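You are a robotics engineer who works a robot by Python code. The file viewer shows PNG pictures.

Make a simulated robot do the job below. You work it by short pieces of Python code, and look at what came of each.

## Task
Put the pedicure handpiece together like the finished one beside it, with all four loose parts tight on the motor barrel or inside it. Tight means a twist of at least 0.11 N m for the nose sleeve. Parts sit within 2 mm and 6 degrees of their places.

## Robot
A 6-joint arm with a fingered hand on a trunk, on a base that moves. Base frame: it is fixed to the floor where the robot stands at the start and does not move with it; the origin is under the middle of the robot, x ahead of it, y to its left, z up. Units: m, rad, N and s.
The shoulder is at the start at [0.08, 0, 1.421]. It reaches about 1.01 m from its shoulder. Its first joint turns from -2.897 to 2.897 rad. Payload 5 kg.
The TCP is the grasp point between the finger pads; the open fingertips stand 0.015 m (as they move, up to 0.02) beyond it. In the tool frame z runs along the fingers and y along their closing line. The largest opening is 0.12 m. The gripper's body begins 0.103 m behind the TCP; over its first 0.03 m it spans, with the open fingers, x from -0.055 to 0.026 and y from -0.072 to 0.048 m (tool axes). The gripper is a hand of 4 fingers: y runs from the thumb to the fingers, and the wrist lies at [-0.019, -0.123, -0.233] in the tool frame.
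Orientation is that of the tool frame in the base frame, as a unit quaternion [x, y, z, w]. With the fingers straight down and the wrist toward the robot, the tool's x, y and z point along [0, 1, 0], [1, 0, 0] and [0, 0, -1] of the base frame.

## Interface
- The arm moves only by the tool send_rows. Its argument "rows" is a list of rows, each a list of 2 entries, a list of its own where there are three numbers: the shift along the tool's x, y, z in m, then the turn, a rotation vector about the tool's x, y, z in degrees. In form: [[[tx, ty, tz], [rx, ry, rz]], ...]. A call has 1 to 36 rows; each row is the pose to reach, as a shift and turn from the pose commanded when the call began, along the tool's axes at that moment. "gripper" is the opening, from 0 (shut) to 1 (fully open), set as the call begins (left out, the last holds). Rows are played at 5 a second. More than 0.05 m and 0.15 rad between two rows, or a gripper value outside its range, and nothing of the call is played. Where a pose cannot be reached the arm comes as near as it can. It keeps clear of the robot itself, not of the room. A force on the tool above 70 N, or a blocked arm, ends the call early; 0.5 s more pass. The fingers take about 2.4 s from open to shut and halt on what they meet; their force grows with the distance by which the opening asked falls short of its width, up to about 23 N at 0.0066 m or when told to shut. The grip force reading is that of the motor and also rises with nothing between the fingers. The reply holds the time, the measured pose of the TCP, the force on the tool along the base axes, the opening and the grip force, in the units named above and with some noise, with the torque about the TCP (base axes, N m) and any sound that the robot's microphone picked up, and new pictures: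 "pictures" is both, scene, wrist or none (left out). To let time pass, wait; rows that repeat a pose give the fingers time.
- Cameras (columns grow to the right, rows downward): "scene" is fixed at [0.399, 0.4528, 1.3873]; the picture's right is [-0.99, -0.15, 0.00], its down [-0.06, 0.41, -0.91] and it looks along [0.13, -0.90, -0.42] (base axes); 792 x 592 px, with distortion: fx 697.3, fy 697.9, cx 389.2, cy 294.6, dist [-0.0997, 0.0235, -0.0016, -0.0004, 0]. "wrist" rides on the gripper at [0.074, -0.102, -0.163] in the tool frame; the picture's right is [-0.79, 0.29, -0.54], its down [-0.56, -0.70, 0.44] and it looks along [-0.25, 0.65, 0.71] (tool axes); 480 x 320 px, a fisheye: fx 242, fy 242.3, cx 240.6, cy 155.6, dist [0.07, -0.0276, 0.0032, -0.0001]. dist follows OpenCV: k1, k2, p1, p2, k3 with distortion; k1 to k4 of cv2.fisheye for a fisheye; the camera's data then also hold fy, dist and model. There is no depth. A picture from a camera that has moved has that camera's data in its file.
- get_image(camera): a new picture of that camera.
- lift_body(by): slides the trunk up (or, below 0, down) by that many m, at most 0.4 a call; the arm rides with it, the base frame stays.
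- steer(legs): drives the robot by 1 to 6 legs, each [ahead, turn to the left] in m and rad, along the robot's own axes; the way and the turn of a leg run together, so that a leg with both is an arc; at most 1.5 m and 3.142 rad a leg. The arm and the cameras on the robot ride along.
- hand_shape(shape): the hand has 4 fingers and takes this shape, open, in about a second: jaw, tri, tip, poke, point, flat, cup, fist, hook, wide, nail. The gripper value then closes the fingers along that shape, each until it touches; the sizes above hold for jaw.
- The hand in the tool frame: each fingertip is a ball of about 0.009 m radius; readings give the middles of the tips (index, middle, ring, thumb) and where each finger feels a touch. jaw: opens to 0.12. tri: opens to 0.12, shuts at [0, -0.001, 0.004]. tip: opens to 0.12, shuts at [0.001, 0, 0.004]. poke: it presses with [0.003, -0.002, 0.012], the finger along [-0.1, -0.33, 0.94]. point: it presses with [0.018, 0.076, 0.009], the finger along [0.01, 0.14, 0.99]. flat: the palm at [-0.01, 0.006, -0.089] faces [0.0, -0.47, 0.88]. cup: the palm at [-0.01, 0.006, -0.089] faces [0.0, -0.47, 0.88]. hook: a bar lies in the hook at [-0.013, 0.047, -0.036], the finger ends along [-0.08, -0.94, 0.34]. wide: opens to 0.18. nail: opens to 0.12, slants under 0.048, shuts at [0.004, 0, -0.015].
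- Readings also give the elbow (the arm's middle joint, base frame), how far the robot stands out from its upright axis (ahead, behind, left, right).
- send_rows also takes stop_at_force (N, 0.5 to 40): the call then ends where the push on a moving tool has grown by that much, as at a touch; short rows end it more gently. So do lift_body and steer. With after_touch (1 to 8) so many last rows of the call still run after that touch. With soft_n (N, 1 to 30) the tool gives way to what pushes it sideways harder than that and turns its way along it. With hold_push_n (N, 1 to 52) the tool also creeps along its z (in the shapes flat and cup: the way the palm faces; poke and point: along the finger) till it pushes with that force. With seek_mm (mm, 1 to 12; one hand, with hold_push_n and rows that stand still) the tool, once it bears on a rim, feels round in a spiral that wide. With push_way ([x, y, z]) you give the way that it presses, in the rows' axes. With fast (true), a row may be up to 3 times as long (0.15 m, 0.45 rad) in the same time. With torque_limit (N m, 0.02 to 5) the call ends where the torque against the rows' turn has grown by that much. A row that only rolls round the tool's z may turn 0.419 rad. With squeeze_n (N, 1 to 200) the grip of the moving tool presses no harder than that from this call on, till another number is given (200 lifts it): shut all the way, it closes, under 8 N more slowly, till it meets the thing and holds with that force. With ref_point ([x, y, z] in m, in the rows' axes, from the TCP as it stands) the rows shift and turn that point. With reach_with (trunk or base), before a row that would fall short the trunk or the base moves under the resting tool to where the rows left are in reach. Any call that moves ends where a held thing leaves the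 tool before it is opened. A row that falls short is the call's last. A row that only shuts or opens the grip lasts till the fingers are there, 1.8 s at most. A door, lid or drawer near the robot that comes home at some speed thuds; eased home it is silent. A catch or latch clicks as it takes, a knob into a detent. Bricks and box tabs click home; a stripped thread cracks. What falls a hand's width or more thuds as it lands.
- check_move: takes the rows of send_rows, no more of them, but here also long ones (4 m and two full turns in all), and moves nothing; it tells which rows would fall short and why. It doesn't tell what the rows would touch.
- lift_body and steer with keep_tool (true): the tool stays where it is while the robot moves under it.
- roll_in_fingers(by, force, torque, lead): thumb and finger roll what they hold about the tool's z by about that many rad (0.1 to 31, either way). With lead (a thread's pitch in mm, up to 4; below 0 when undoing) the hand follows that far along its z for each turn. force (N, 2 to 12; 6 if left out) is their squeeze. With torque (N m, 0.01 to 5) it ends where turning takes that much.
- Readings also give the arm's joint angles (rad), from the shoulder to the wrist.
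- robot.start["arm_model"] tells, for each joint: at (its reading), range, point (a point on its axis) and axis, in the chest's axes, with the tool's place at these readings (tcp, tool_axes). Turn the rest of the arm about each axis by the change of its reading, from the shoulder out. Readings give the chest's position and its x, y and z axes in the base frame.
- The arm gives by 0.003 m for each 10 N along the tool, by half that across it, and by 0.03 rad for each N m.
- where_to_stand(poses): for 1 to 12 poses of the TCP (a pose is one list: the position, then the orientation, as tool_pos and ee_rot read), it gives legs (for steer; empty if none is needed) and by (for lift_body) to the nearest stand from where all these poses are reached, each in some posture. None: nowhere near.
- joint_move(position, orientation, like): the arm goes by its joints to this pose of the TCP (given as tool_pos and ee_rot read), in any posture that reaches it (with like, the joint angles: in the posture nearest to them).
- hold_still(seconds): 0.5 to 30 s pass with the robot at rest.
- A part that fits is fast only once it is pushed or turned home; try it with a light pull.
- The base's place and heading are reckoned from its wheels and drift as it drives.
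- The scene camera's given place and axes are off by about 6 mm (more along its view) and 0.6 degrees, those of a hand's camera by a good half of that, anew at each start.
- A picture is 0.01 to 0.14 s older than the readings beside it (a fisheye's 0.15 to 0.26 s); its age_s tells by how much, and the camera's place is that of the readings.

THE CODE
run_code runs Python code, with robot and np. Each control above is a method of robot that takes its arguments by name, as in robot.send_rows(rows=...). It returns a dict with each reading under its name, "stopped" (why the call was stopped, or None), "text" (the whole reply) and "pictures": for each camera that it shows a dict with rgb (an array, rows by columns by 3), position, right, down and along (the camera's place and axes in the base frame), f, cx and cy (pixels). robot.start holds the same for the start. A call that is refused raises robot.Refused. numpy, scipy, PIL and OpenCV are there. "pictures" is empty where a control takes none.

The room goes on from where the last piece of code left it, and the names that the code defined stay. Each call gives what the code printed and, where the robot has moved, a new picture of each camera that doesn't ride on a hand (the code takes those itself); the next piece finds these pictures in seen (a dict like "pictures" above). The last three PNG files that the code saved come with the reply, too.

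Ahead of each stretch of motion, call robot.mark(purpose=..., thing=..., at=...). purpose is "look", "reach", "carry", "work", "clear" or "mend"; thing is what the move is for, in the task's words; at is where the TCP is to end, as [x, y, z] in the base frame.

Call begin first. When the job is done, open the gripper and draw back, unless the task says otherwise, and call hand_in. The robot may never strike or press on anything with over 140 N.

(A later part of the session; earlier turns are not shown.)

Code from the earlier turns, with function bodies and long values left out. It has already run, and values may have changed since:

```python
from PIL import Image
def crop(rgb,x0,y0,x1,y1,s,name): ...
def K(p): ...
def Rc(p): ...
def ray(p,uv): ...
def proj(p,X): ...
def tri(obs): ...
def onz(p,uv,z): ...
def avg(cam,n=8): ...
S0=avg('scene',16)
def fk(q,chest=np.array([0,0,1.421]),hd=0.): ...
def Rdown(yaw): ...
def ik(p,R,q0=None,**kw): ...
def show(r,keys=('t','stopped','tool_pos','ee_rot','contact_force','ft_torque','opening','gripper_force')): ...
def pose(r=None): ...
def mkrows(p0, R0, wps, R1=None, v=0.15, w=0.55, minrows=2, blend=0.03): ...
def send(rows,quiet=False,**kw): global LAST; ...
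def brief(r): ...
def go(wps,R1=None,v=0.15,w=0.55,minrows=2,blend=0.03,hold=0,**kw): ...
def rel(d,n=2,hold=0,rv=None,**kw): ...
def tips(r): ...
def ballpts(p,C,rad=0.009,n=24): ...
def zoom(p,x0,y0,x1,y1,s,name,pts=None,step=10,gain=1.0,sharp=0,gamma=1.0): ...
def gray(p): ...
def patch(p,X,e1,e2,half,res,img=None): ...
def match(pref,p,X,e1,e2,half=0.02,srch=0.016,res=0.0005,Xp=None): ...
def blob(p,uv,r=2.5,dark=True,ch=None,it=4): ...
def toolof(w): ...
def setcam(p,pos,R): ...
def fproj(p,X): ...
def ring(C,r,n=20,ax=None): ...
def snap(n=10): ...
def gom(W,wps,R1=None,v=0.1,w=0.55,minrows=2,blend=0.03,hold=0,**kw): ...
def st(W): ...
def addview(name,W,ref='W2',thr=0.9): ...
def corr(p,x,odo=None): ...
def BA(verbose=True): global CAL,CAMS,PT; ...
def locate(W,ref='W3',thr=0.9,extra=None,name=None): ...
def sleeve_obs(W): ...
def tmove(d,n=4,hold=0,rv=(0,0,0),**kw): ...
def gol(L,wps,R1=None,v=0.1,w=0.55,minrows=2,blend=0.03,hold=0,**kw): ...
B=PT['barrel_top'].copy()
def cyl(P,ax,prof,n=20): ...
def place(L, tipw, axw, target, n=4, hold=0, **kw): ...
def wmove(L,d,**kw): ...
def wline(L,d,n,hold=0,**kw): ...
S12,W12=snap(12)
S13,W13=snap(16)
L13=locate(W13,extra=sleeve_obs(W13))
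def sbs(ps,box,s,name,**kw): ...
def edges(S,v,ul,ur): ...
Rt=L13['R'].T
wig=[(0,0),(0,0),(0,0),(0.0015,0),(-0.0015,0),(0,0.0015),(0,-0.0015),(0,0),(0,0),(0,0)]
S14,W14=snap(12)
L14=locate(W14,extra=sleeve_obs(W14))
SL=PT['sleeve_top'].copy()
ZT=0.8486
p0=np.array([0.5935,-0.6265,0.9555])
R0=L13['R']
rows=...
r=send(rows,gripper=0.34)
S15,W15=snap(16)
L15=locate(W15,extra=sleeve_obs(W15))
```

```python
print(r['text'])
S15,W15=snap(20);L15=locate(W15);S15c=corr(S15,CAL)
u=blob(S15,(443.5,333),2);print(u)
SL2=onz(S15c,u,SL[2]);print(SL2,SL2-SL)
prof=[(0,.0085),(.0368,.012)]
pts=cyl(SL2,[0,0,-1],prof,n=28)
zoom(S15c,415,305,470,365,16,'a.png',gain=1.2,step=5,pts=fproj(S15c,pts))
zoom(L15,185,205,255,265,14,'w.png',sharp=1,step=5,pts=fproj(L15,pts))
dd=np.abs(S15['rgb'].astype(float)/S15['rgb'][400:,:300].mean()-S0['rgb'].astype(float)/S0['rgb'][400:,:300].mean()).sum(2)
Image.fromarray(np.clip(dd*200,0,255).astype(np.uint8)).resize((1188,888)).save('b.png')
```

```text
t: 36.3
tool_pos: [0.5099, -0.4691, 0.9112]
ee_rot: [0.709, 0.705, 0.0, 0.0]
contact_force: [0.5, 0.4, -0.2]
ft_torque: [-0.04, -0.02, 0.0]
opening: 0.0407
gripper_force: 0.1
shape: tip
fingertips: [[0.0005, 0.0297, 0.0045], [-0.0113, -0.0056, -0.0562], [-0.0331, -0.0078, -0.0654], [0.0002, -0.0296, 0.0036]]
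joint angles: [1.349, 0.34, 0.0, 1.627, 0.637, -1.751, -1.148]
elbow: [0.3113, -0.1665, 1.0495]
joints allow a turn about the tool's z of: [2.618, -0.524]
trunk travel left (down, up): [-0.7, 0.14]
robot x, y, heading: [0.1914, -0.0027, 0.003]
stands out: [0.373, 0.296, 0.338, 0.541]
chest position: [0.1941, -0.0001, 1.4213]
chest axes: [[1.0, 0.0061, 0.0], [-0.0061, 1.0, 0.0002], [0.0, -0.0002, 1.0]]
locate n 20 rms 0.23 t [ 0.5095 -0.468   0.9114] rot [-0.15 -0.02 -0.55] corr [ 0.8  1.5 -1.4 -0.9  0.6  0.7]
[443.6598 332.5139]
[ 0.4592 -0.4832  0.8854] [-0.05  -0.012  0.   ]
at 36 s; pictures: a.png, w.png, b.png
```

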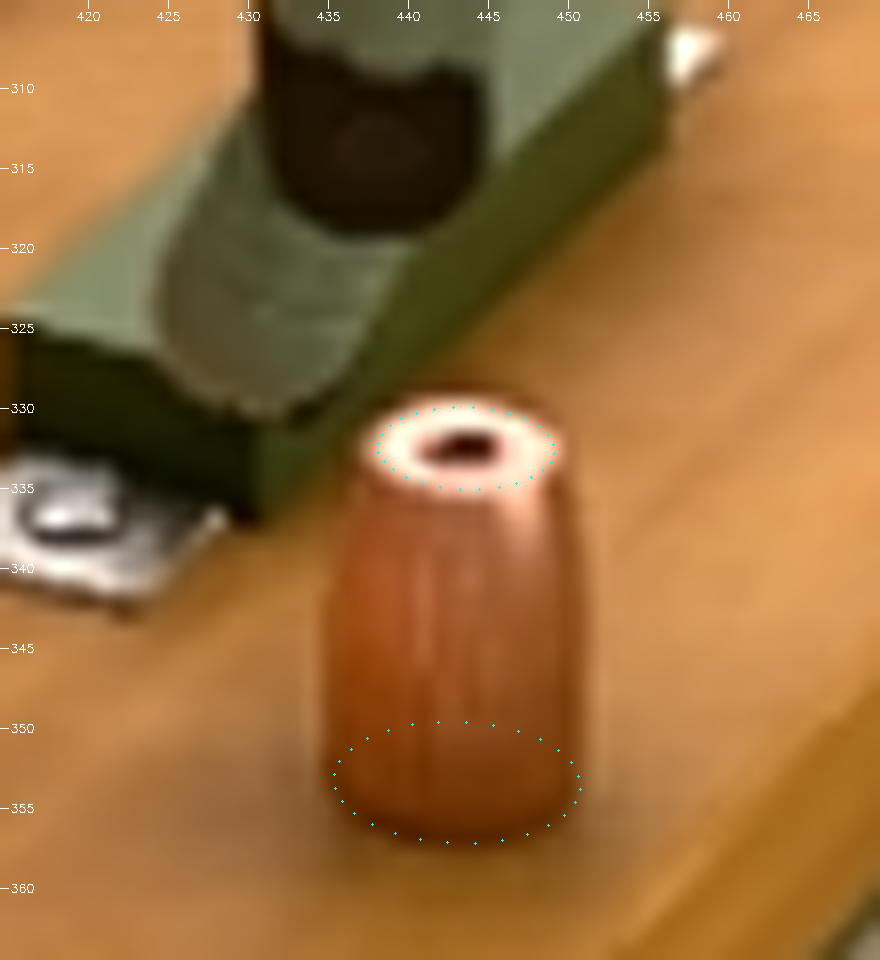

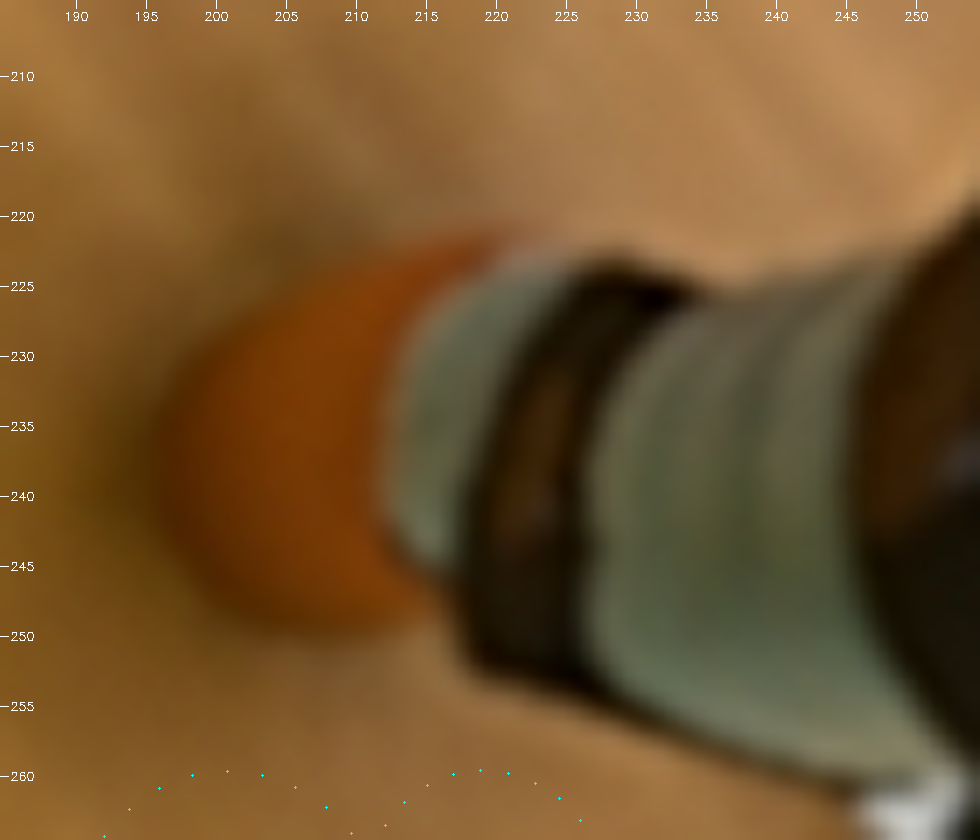

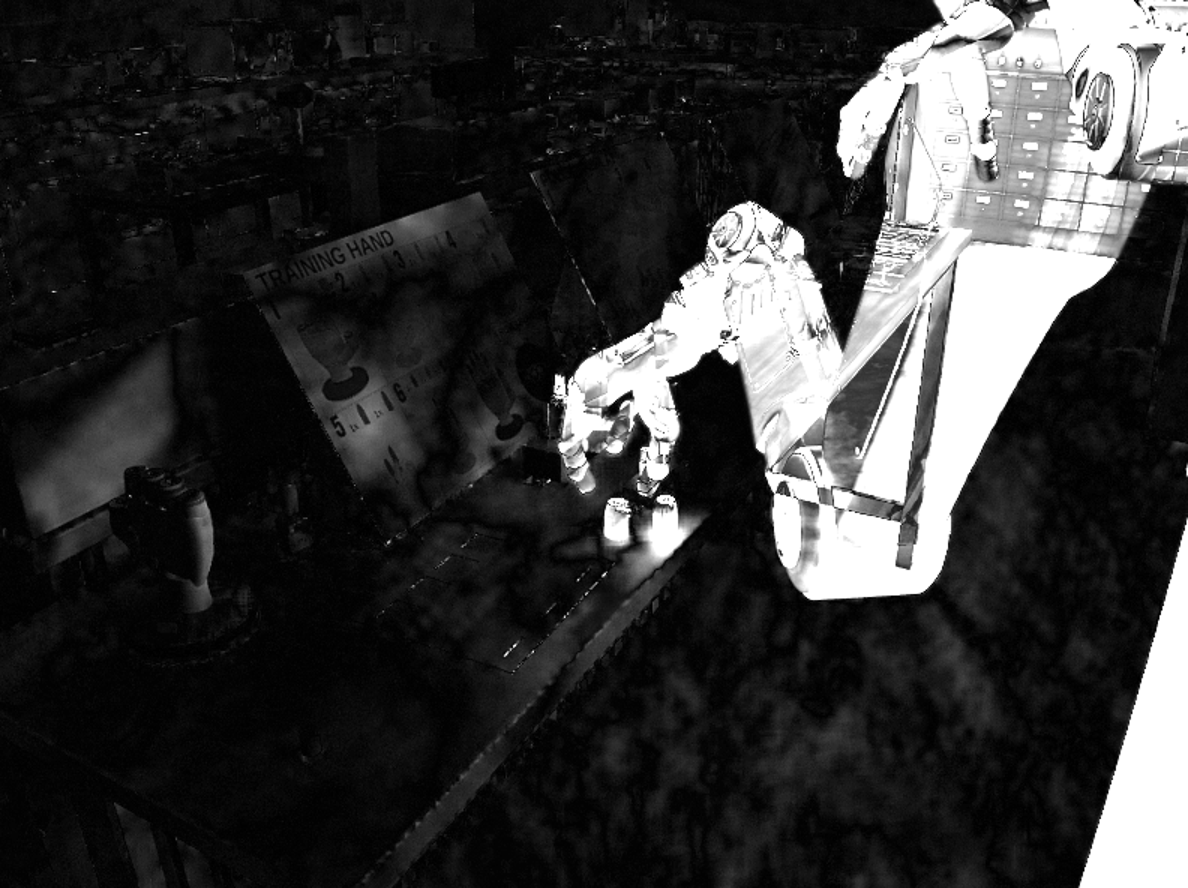

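```python
r=robot.hold_still(seconds=0.5);LAST=r;brief(r)
S16,W16=snap(16);L16=locate(W16);S16c=corr(S16,CAL)
zoom(S16c,400,295,500,385,10,'a.png',gain=1.2,step=10,pts=fproj(S16c,pts))
zoom(L16,150,200,270,320,8,'w.png',sharp=1,step=10,pts=fproj(L16,pts))
```

```text
t: 36.8 | tool_pos: [0.5099, -0.4691, 0.9115] | ee_rot: [0.709, 0.705, -0.001, 0.0] | contact_force: [-0.1, -0.2, -0.6] | mean force: [0.32, 0.2, -0.23] | ft_torque: [0.02, 0.01, 0.0] | opening: 0.0407 | gripper_force: 0.1 | fingertips: [[0.0005, 0.0297, 0.0045], [-0.0113, -0.0056, -0.0562], [-0.0331, -0.0078, -0.0654], [0.0002, -0.0296, 0.0036]] | joint angles: [1.349, 0.34, 0.0, 1.627, 0.637, -1.751, -1.148]
locate n 20 rms 0.21 t [ 0.5095 -0.4684  0.9106] rot [-0.24  0.04 -0.61] corr [ 0.7  1.1 -2.5 -1.8  1.7 -0.4]
at 37 s; pictures: scene, a.png, w.png
```

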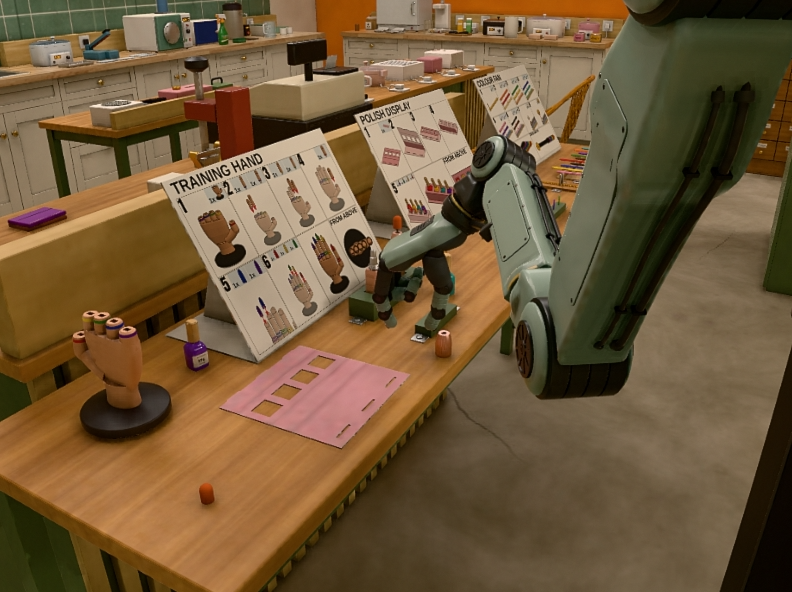

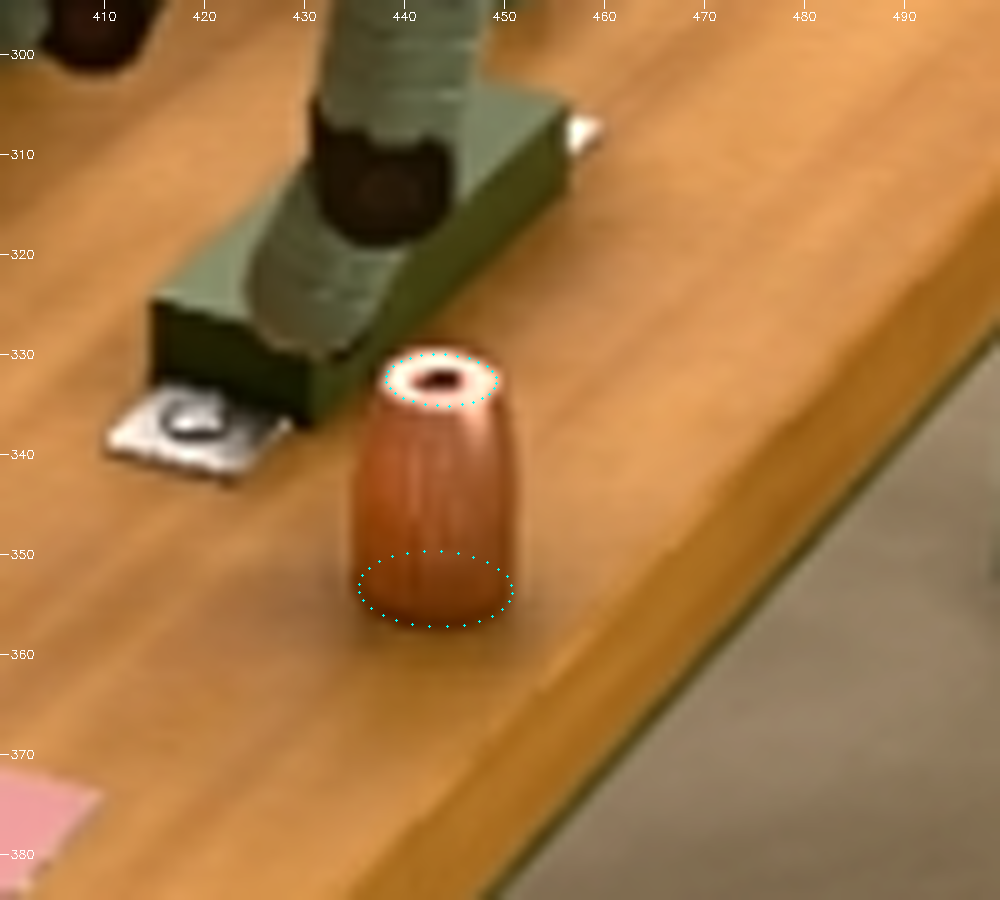

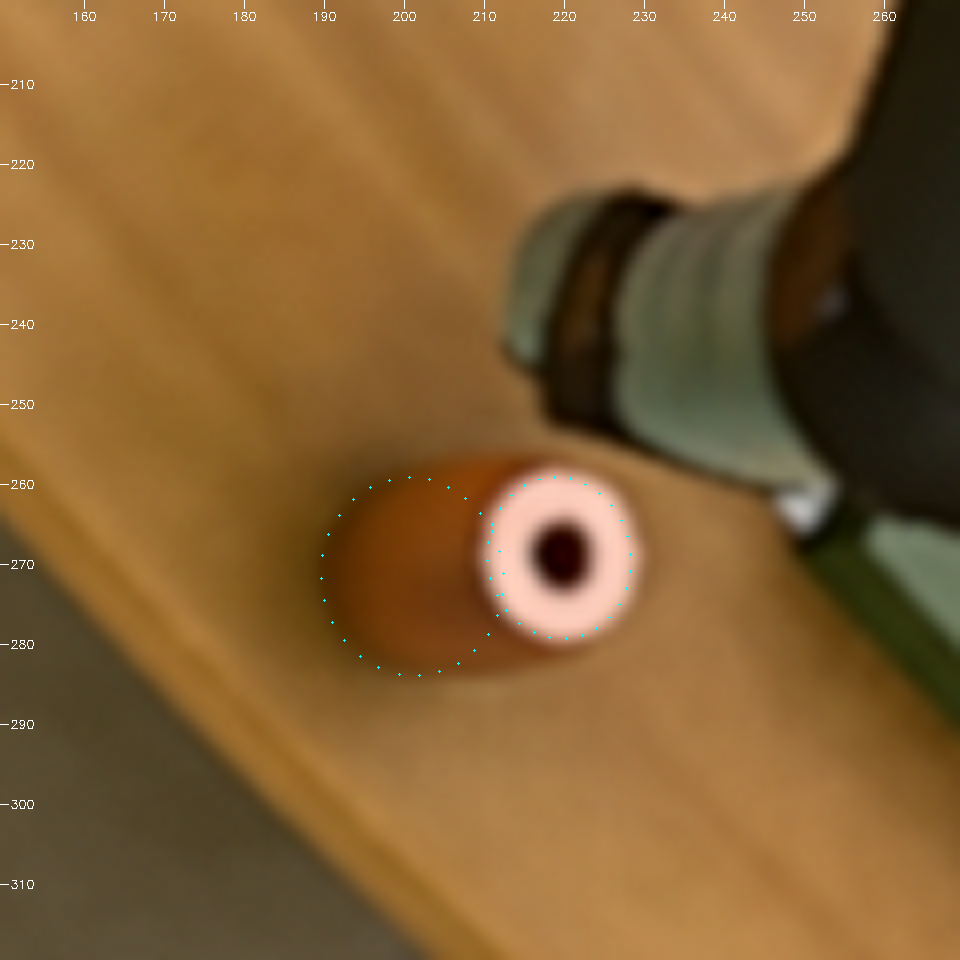

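```python
uw=blob(W16,(219.7,269),6);SL2,e=tri([(S16c,blob(S16,(443.5,333),2)),(L16,uw)]);print(SL2,e)
tg_=np.array([SL2[0]+0.0003,SL2[1]-0.0008,ZT+0.0195])
robot.mark(purpose='reach',thing='nose sleeve',at=list(map(float,tg_)))
r=gol(L16,[[tg_[0],tg_[1],0.914],tg_],Rdown(0),v=0.08,blend=0.012)
S17,W17=snap(16);R17=r;L17=locate(W17);S17c=corr(S17,CAL)
print('sleeve top in tool',L17['R'].T@(SL2-L17['t']))
pts=cyl(SL2,[0,0,-1],[(0,.0088),(.0368,.0122)],n=28)
zoom(S17c,405,305,485,370,12,'a.png',gain=1.2,step=5,pts=fproj(S17c,pts))
zoom(L17,195,155,285,255,10,'w.png',sharp=1,step=5,pts=fproj(L17,pts))
```

```text
[ 0.4593 -0.4832  0.8854] [0.0001, 0.0001]
t: 39.1 | tool_pos: [0.4589, -0.4854, 0.8719] | ee_rot: [0.705, 0.71, 0.001, -0.001] | contact_force: [-0.4, 0.5, -0.2] | ft_torque: [-0.02, 0.01, 0.0] | opening: 0.0407 | gripper_force: 0.1 | fingertips: [[0.0005, 0.0297, 0.0045], [-0.0113, -0.0056, -0.0562], [-0.0331, -0.0078, -0.0654], [0.0002, -0.0296, 0.0036]] | joint angles: [1.456, 0.342, 0.0, 1.504, 0.651, -1.726, -1.312] | joints allow a turn about the tool's z of: [2.967, -0.698]
locate n 17 rms 0.17 t [ 0.4572 -0.4852  0.8711] rot [-0.07  0.18  0.35] corr [ 0.5 -0.6 -1.8 -2.6  3.2  0.5]
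sleeve top in tool [ 0.002   0.002  -0.0142]
at 39 s; pictures: scene, a.png, w.png
```

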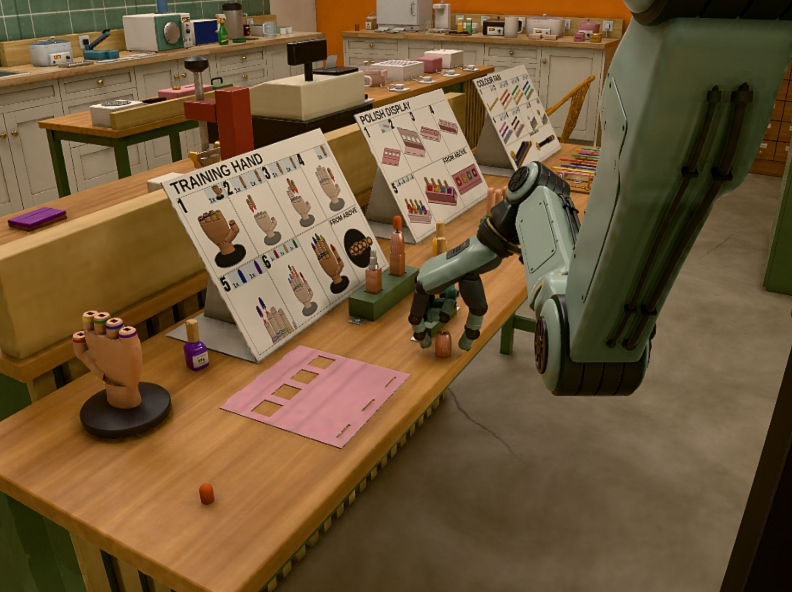

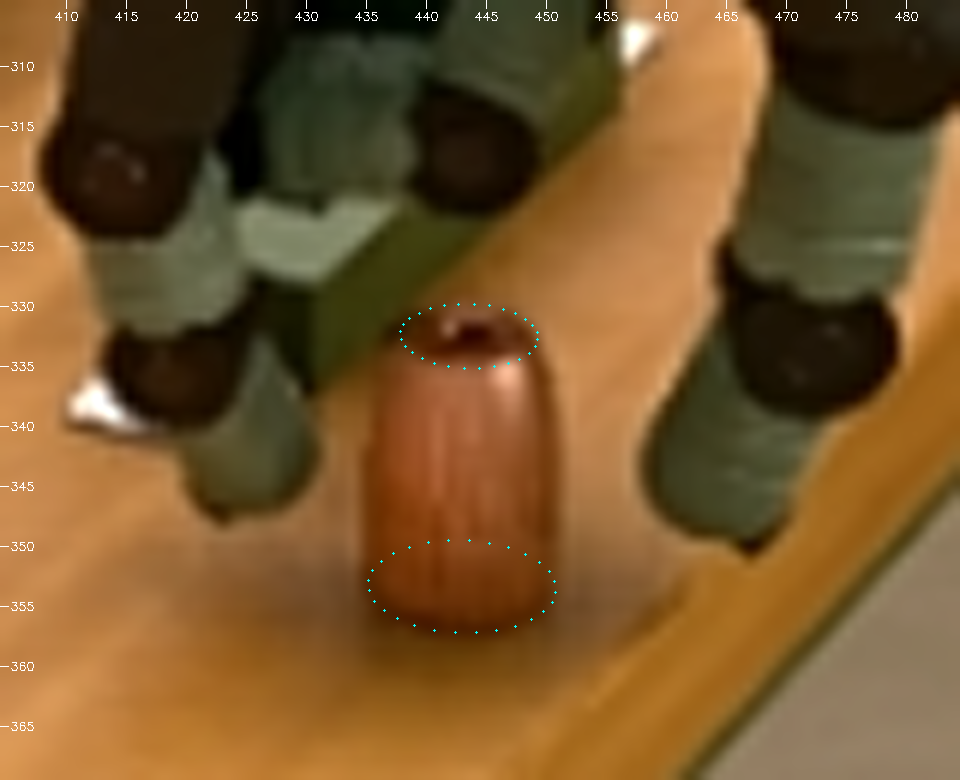

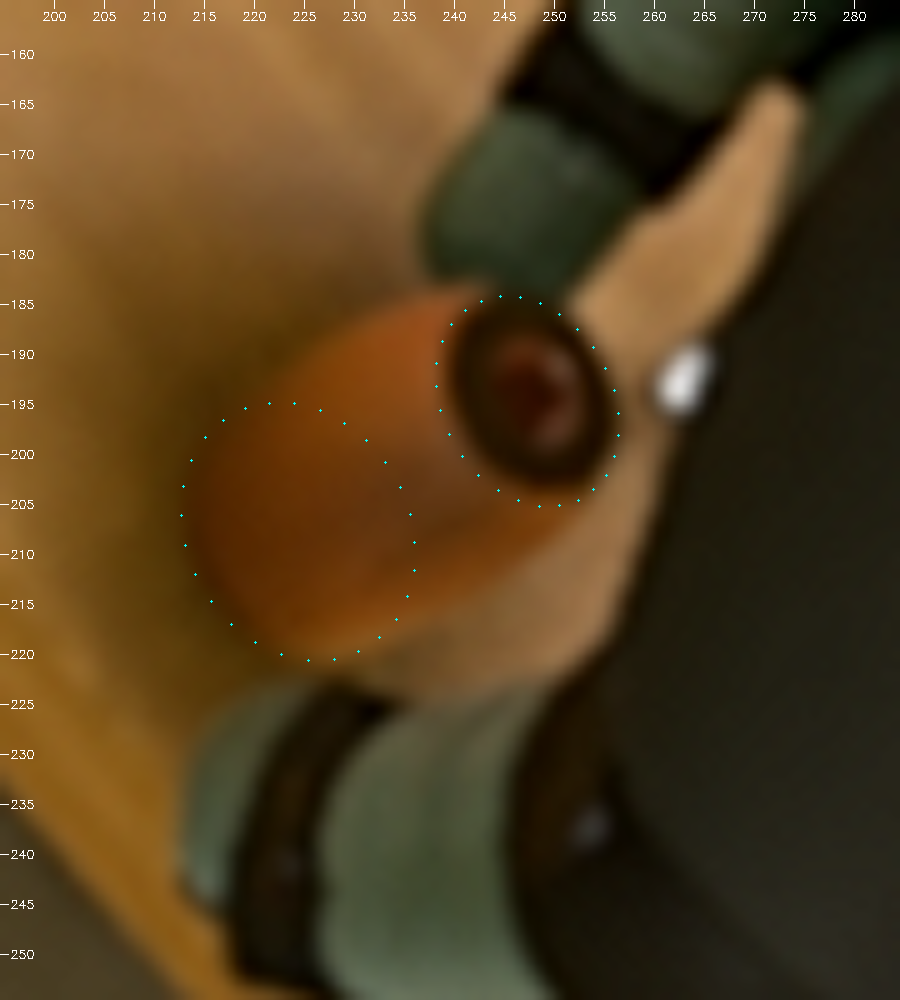

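```python
r=tmove([0.0013,0.0021,0.003],n=2,gripper=0.27)
r=tmove([0,0,0],n=1,hold=2,gripper=0.0,squeeze_n=14)
S18,W18=snap(16);R18=r;L18=locate(W18);S18c=corr(S18,CAL)
print('sleeve top in tool',L18['R'].T@(SL2-L18['t']))
zoom(S18c,405,305,485,370,12,'a.png',gain=1.2,step=5,pts=fproj(S18c,pts))
zoom(L18,195,155,285,255,10,'w.png',sharp=1,step=5,pts=fproj(L18,pts),gamma=.8)
```

```text
t: 40.0 | tool_pos: [0.4603, -0.4838, 0.8688] | ee_rot: [0.705, 0.71, 0.001, -0.001] | contact_force: [-0.2, -0.7, 0.1] | ft_torque: [-0.01, 0.0, 0.01] | opening: 0.0325 | gripper_force: 0.0 | fingertips: [[0.0008, 0.024, 0.0036], [-0.0113, -0.0056, -0.0562], [-0.0327, -0.0083, -0.066], [-0.001, -0.0247, 0.0031]] | joint angles: [1.449, 0.342, 0.0, 1.496, 0.649, -1.714, -1.314] | joints allow a turn about the tool's z of: [2.967, -0.698]
t: 41.8 | tool_pos: [0.4602, -0.4838, 0.8688] | ee_rot: [0.705, 0.71, 0.001, -0.001] | contact_force: [0.5, 0.1, -0.2] | mean force: [-0.13, 0.07, 0.24] | ft_torque: [-0.03, 0.0, -0.01] | opening: 0.0186 | gripper_force: 14.3 | fingertips: [[0.0024, 0.017, 0.0052], [-0.0109, -0.0052, -0.0665], [-0.0335, -0.0074, -0.0758], [0.0, -0.0186, 0.0038]] | touch: [[0.0015, 0.0114, 0.0055], -, -, [0.001, -0.012, 0.003]] | joint angles: [1.449, 0.34, 0.0, 1.496, 0.649, -1.714, -1.314] | joints allow a turn about the tool's z of: [2.967, -0.698]
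locate n 17 rms 0.13 t [ 0.4602 -0.4849  0.8678] rot [-0.03  0.14  0.29] corr [-0.1  0.2 -2.   0.1  2.7 -1. ]
sleeve top in tool [ 0.0017 -0.001  -0.0176]
at 42 s; pictures: scene, a.png, w.png
```

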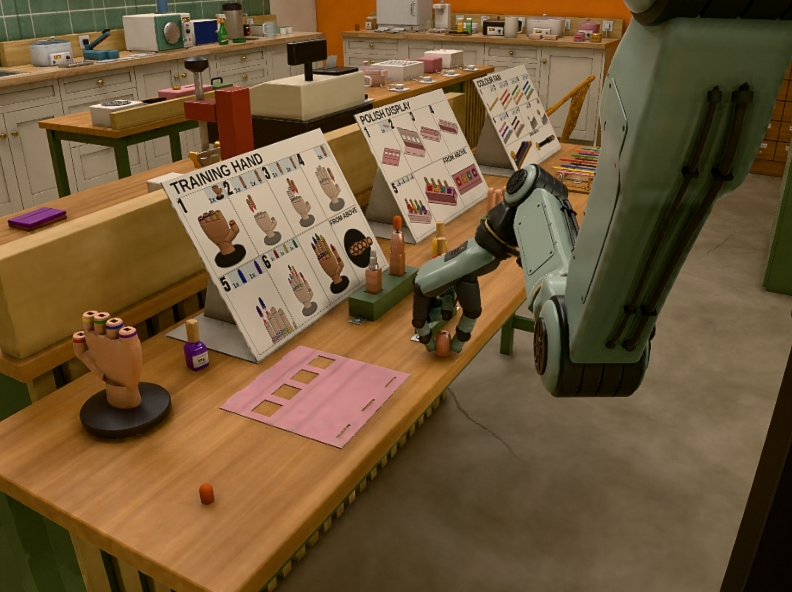

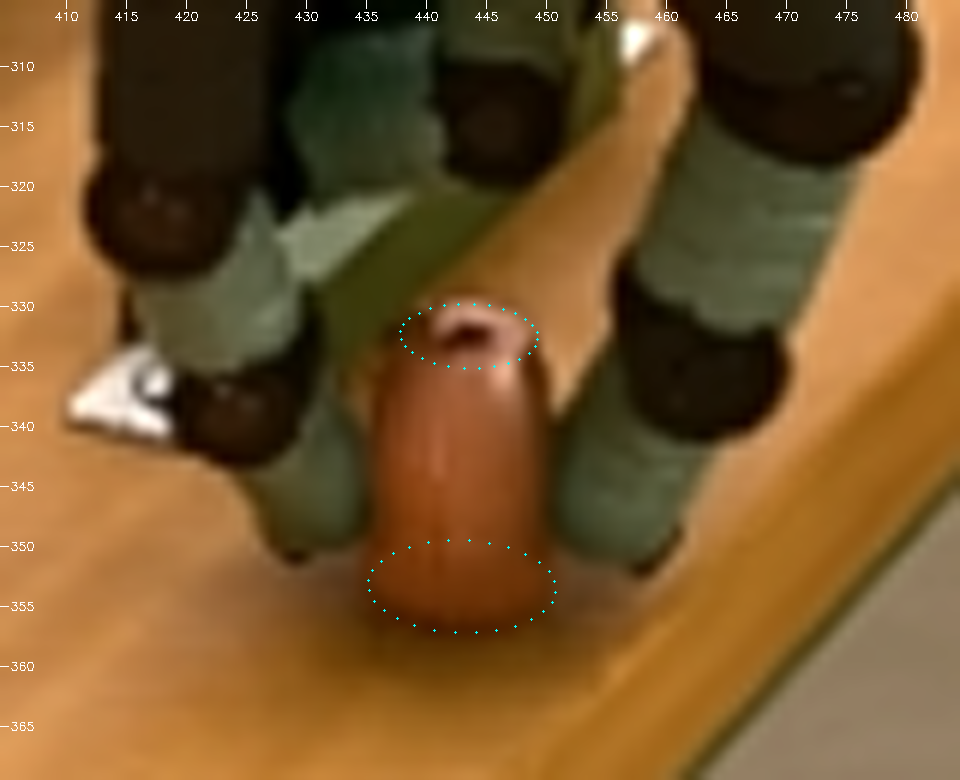

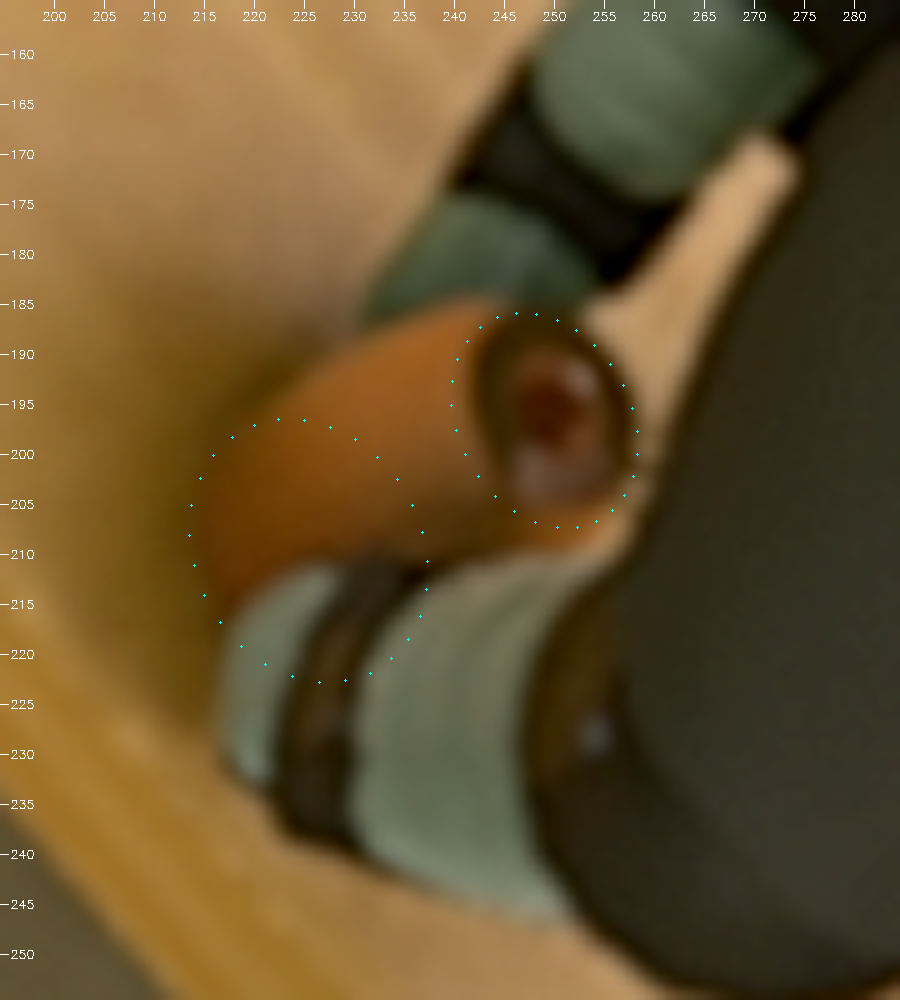

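```python
tg_=np.array([B[0]+0.0005,B[1]-0.0012,0.989])
robot.mark(purpose='carry',thing='nose sleeve onto the motor barrel',at=[float(tg_[0]),float(tg_[1]),0.952])
t=L18['t']
r=gol(L18,[[t[0],t[1],0.93],[0.56,-0.59,1.003],[tg_[0],tg_[1],1.003],tg_],Rdown(0),v=0.15,blend=0.04)
S19,W19=snap(24);R19=r;L19=locate(W19);S19c=corr(S19,CAL)
SLt=np.array([0.0012,-0.0005,-0.0176]);SLa=L18['R'].T@np.array([0,0,-1.])
top=L19['t']+L19['R']@SLt;ax=L19['R']@SLa
pts=np.vstack([cyl(top,ax,[(0,.0088),(.0368,.0122)],n=28),cyl(B,[0,0,-1],[(-.0253,.005),(0,.008)])])
zoom(S19c,345,210,405,285,14,'a.png',gain=1.2,step=5,pts=fproj(S19c,pts))
zoom(L19,185,165,275,255,11,'w.png',sharp=1,step=5,pts=fproj(L19,pts),gamma=.8)
```

```text
t: 44.9 | tool_pos: [0.5952, -0.6268, 0.9882] | ee_rot: [0.707, 0.707, 0.0, -0.002] | contact_force: [-0.2, 0.0, -1.0] | ft_torque: [0.0, 0.01, -0.02] | opening: 0.0186 | gripper_force: 14.1 | fingertips: [[0.0024, 0.017, 0.0052], [-0.0105, -0.002, -0.0696], [-0.0328, -0.0051, -0.0776], [0.0, -0.0186, 0.0038]] | touch: [[0.0012, 0.0111, 0.0045], -, -, [0.0013, -0.0116, 0.0034]] | joint angles: [1.278, 0.873, 0.0, 0.909, 0.613, -1.569, -1.206] | joints allow a turn about the tool's z of: [2.793, -0.349]
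locate n 17 rms 0.15 t [ 0.5962 -0.6271  0.9901] rot [ 0.32 -0.07  0.18] corr [ 1.5 -0.   0.9  4.4 -1.5  4.3]
at 45 s; pictures: scene, a.png, w.png
```

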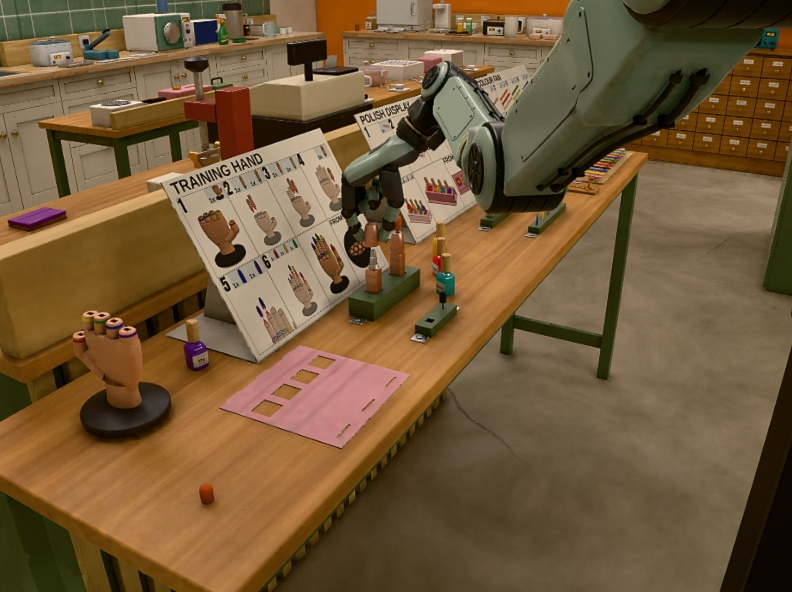

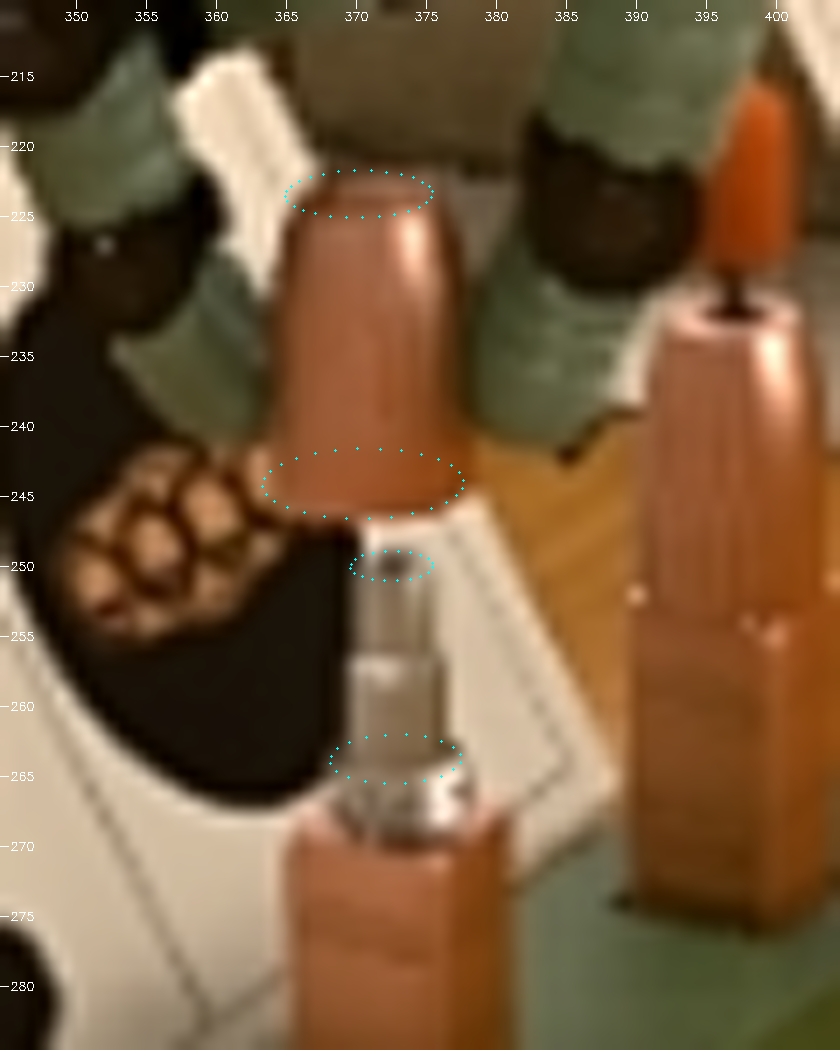

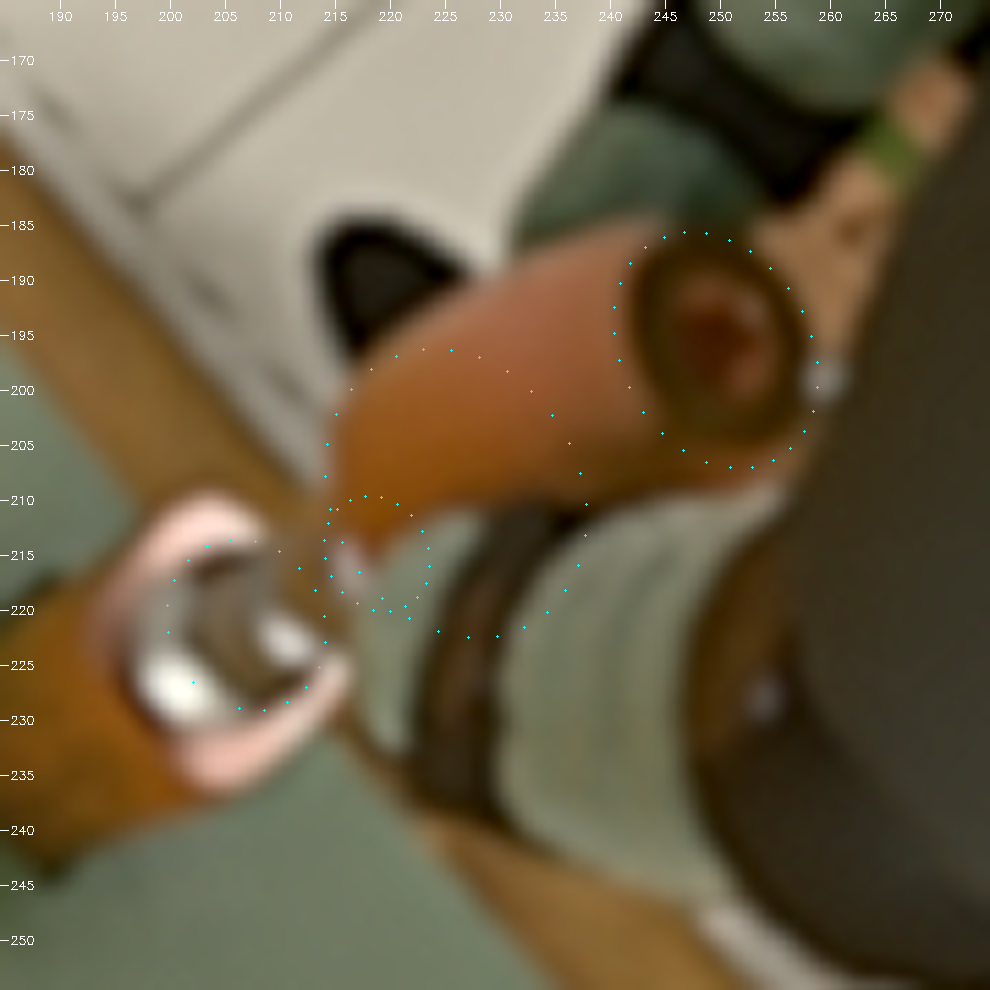

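```python
Rt=L19['R'].T
wp=[(-0.002,0.0004,-0.003),(-0.0033,0.0006,-0.006),(-0.0033,0.0006,-0.010),(-0.0033,0.0006,-0.014),(-0.0033,0.0006,-0.019),(-0.0033,0.0006,-0.024),(-0.0033,0.0006,-0.028)]
r=send([[list(map(float,Rt@np.array(d))),[0,0,0]] for d in wp],stop_at_force=4)
S20,W20=snap(24);R20=r;L20=locate(W20);S20c=corr(S20,CAL)
top=L20['t']+L20['R']@SLt;ax=L20['R']@SLa;print('bottom-B',top+ax*.0368-B)
pts=np.vstack([cyl(top,ax,[(0,.0088),(.0368,.0122)],n=28),cyl(B,[0,0,-1],[(0,.008),(.008,.008)])])
zoom(S20c,345,220,405,295,14,'a.png',gain=1.2,step=5,pts=fproj(S20c,pts))
zoom(L20,185,165,275,255,11,'w.png',sharp=1,step=5,pts=fproj(L20,pts),gamma=.8)
```

```text
t: 46.8 | tool_pos: [0.5924, -0.6264, 0.9617] | ee_rot: [0.707, 0.707, 0.0, -0.001] | contact_force: [0.2, 0.5, -0.7] | ft_torque: [0.0, 0.07, -0.01] | opening: 0.0163 | gripper_force: 13.8 | fingertips: [[0.001, 0.0183, 0.0048], [-0.0105, -0.002, -0.0696], [-0.0328, -0.0051, -0.0776], [0.0015, -0.0179, 0.0028]] | touch: [[0.0012, 0.0121, 0.0051], -, -, [0.0017, -0.0107, 0.004]] | joint angles: [1.283, 0.857, 0.0, 0.859, 0.614, -1.517, -1.248] | joints allow a turn about the tool's z of: [2.793, -0.175]
locate n 14 rms 0.18 t [ 0.5918 -0.6265  0.9611] rot [ 0.1  -0.01  0.02] corr [ 1.5 -0.3 -0.2  0.3 -2.8  1.5]
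bottom-B [-0.0011 -0.0003  0.0065]
at 47 s; pictures: scene, a.png, w.png
```

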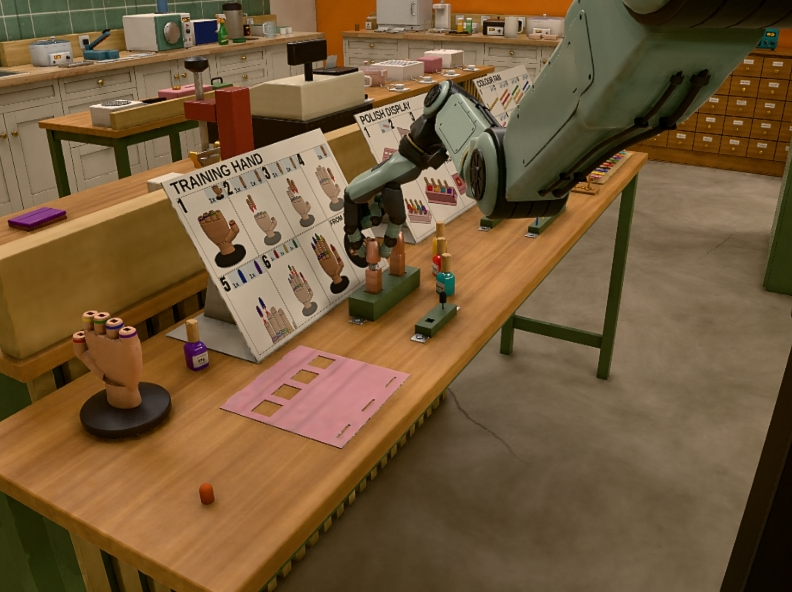

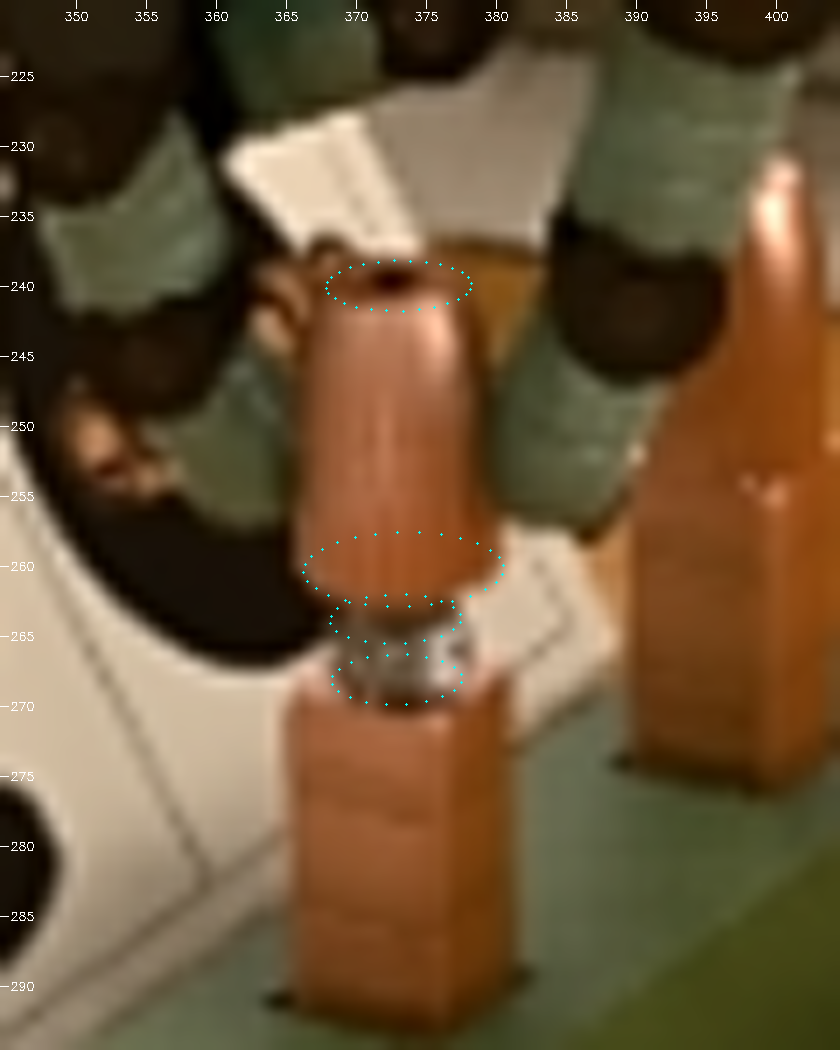

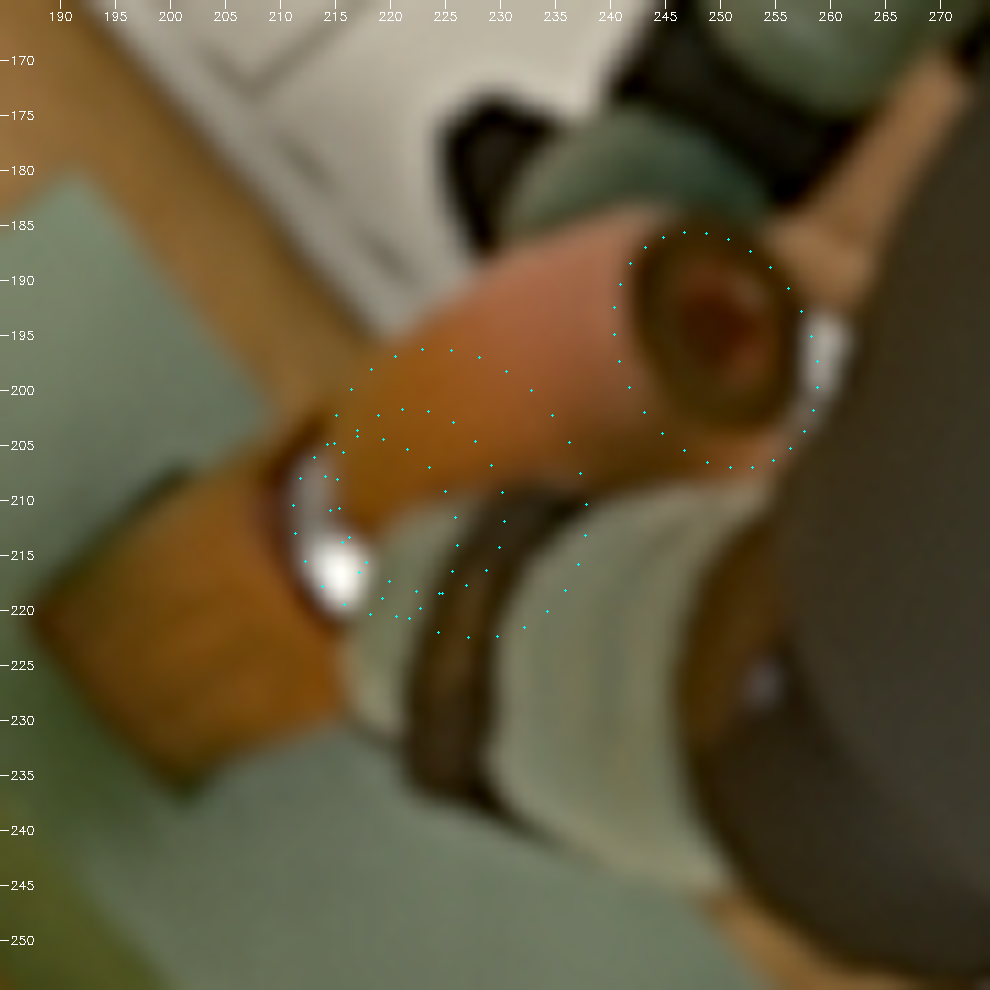

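```python
r=wline(L20,[0.0006,0.0,-0.018],n=9,stop_at_force=4)
S21,W21=snap(20);R21=r;L21=locate(W21);S21c=corr(S21,CAL)
top=L21['t']+L21['R']@SLt;ax=L21['R']@SLa;print('bottom-B',top+ax*.0368-B)
pts=np.vstack([cyl(top,ax,[(0,.0088),(.0368,.0122)],n=28),cyl(B,[0,0,-1],[(.008,.008)])])
zoom(S21c,345,220,405,295,14,'a.png',gain=1.2,step=5,pts=fproj(S21c,pts))
zoom(L21,185,165,275,255,11,'w.png',sharp=1,step=5,pts=fproj(L21,pts),gamma=.8)
```

```text
t: 49.0 | tool_pos: [0.5911, -0.6265, 0.9506] | ee_rot: [0.707, 0.707, 0.0, 0.0] | contact_force: [0.9, 0.7, 1.3] | ft_torque: [-0.01, -0.06, 0.0] | opening: 0.0172 | gripper_force: 13.6 | fingertips: [[0.001, 0.0183, 0.0048], [-0.0105, -0.002, -0.0696], [-0.0328, -0.0051, -0.0776], [0.001, -0.0188, 0.0029]] | touch: [[0.0005, 0.012, 0.0046], -, -, [0.0011, -0.0116, 0.0028]] | joint angles: [1.283, 0.86, 0.0, 0.82, 0.618, -1.487, -1.269] | joints allow a turn about the tool's z of: [2.793, -0.175] | stopped in row 8: the force on the tool changed by as much as was asked; the commanded pose now lies on the row's line, as far along as the tool got
locate n 14 rms 0.22 t [ 0.5923 -0.6273  0.9498] rot [ 0.05  0.01 -0.01] corr [ 0.6 -0.4 -1.3  1.8  0.1  1.9]
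bottom-B [-0.0005 -0.0012 -0.0048]
at 49 s; pictures: scene, a.png, w.png
```

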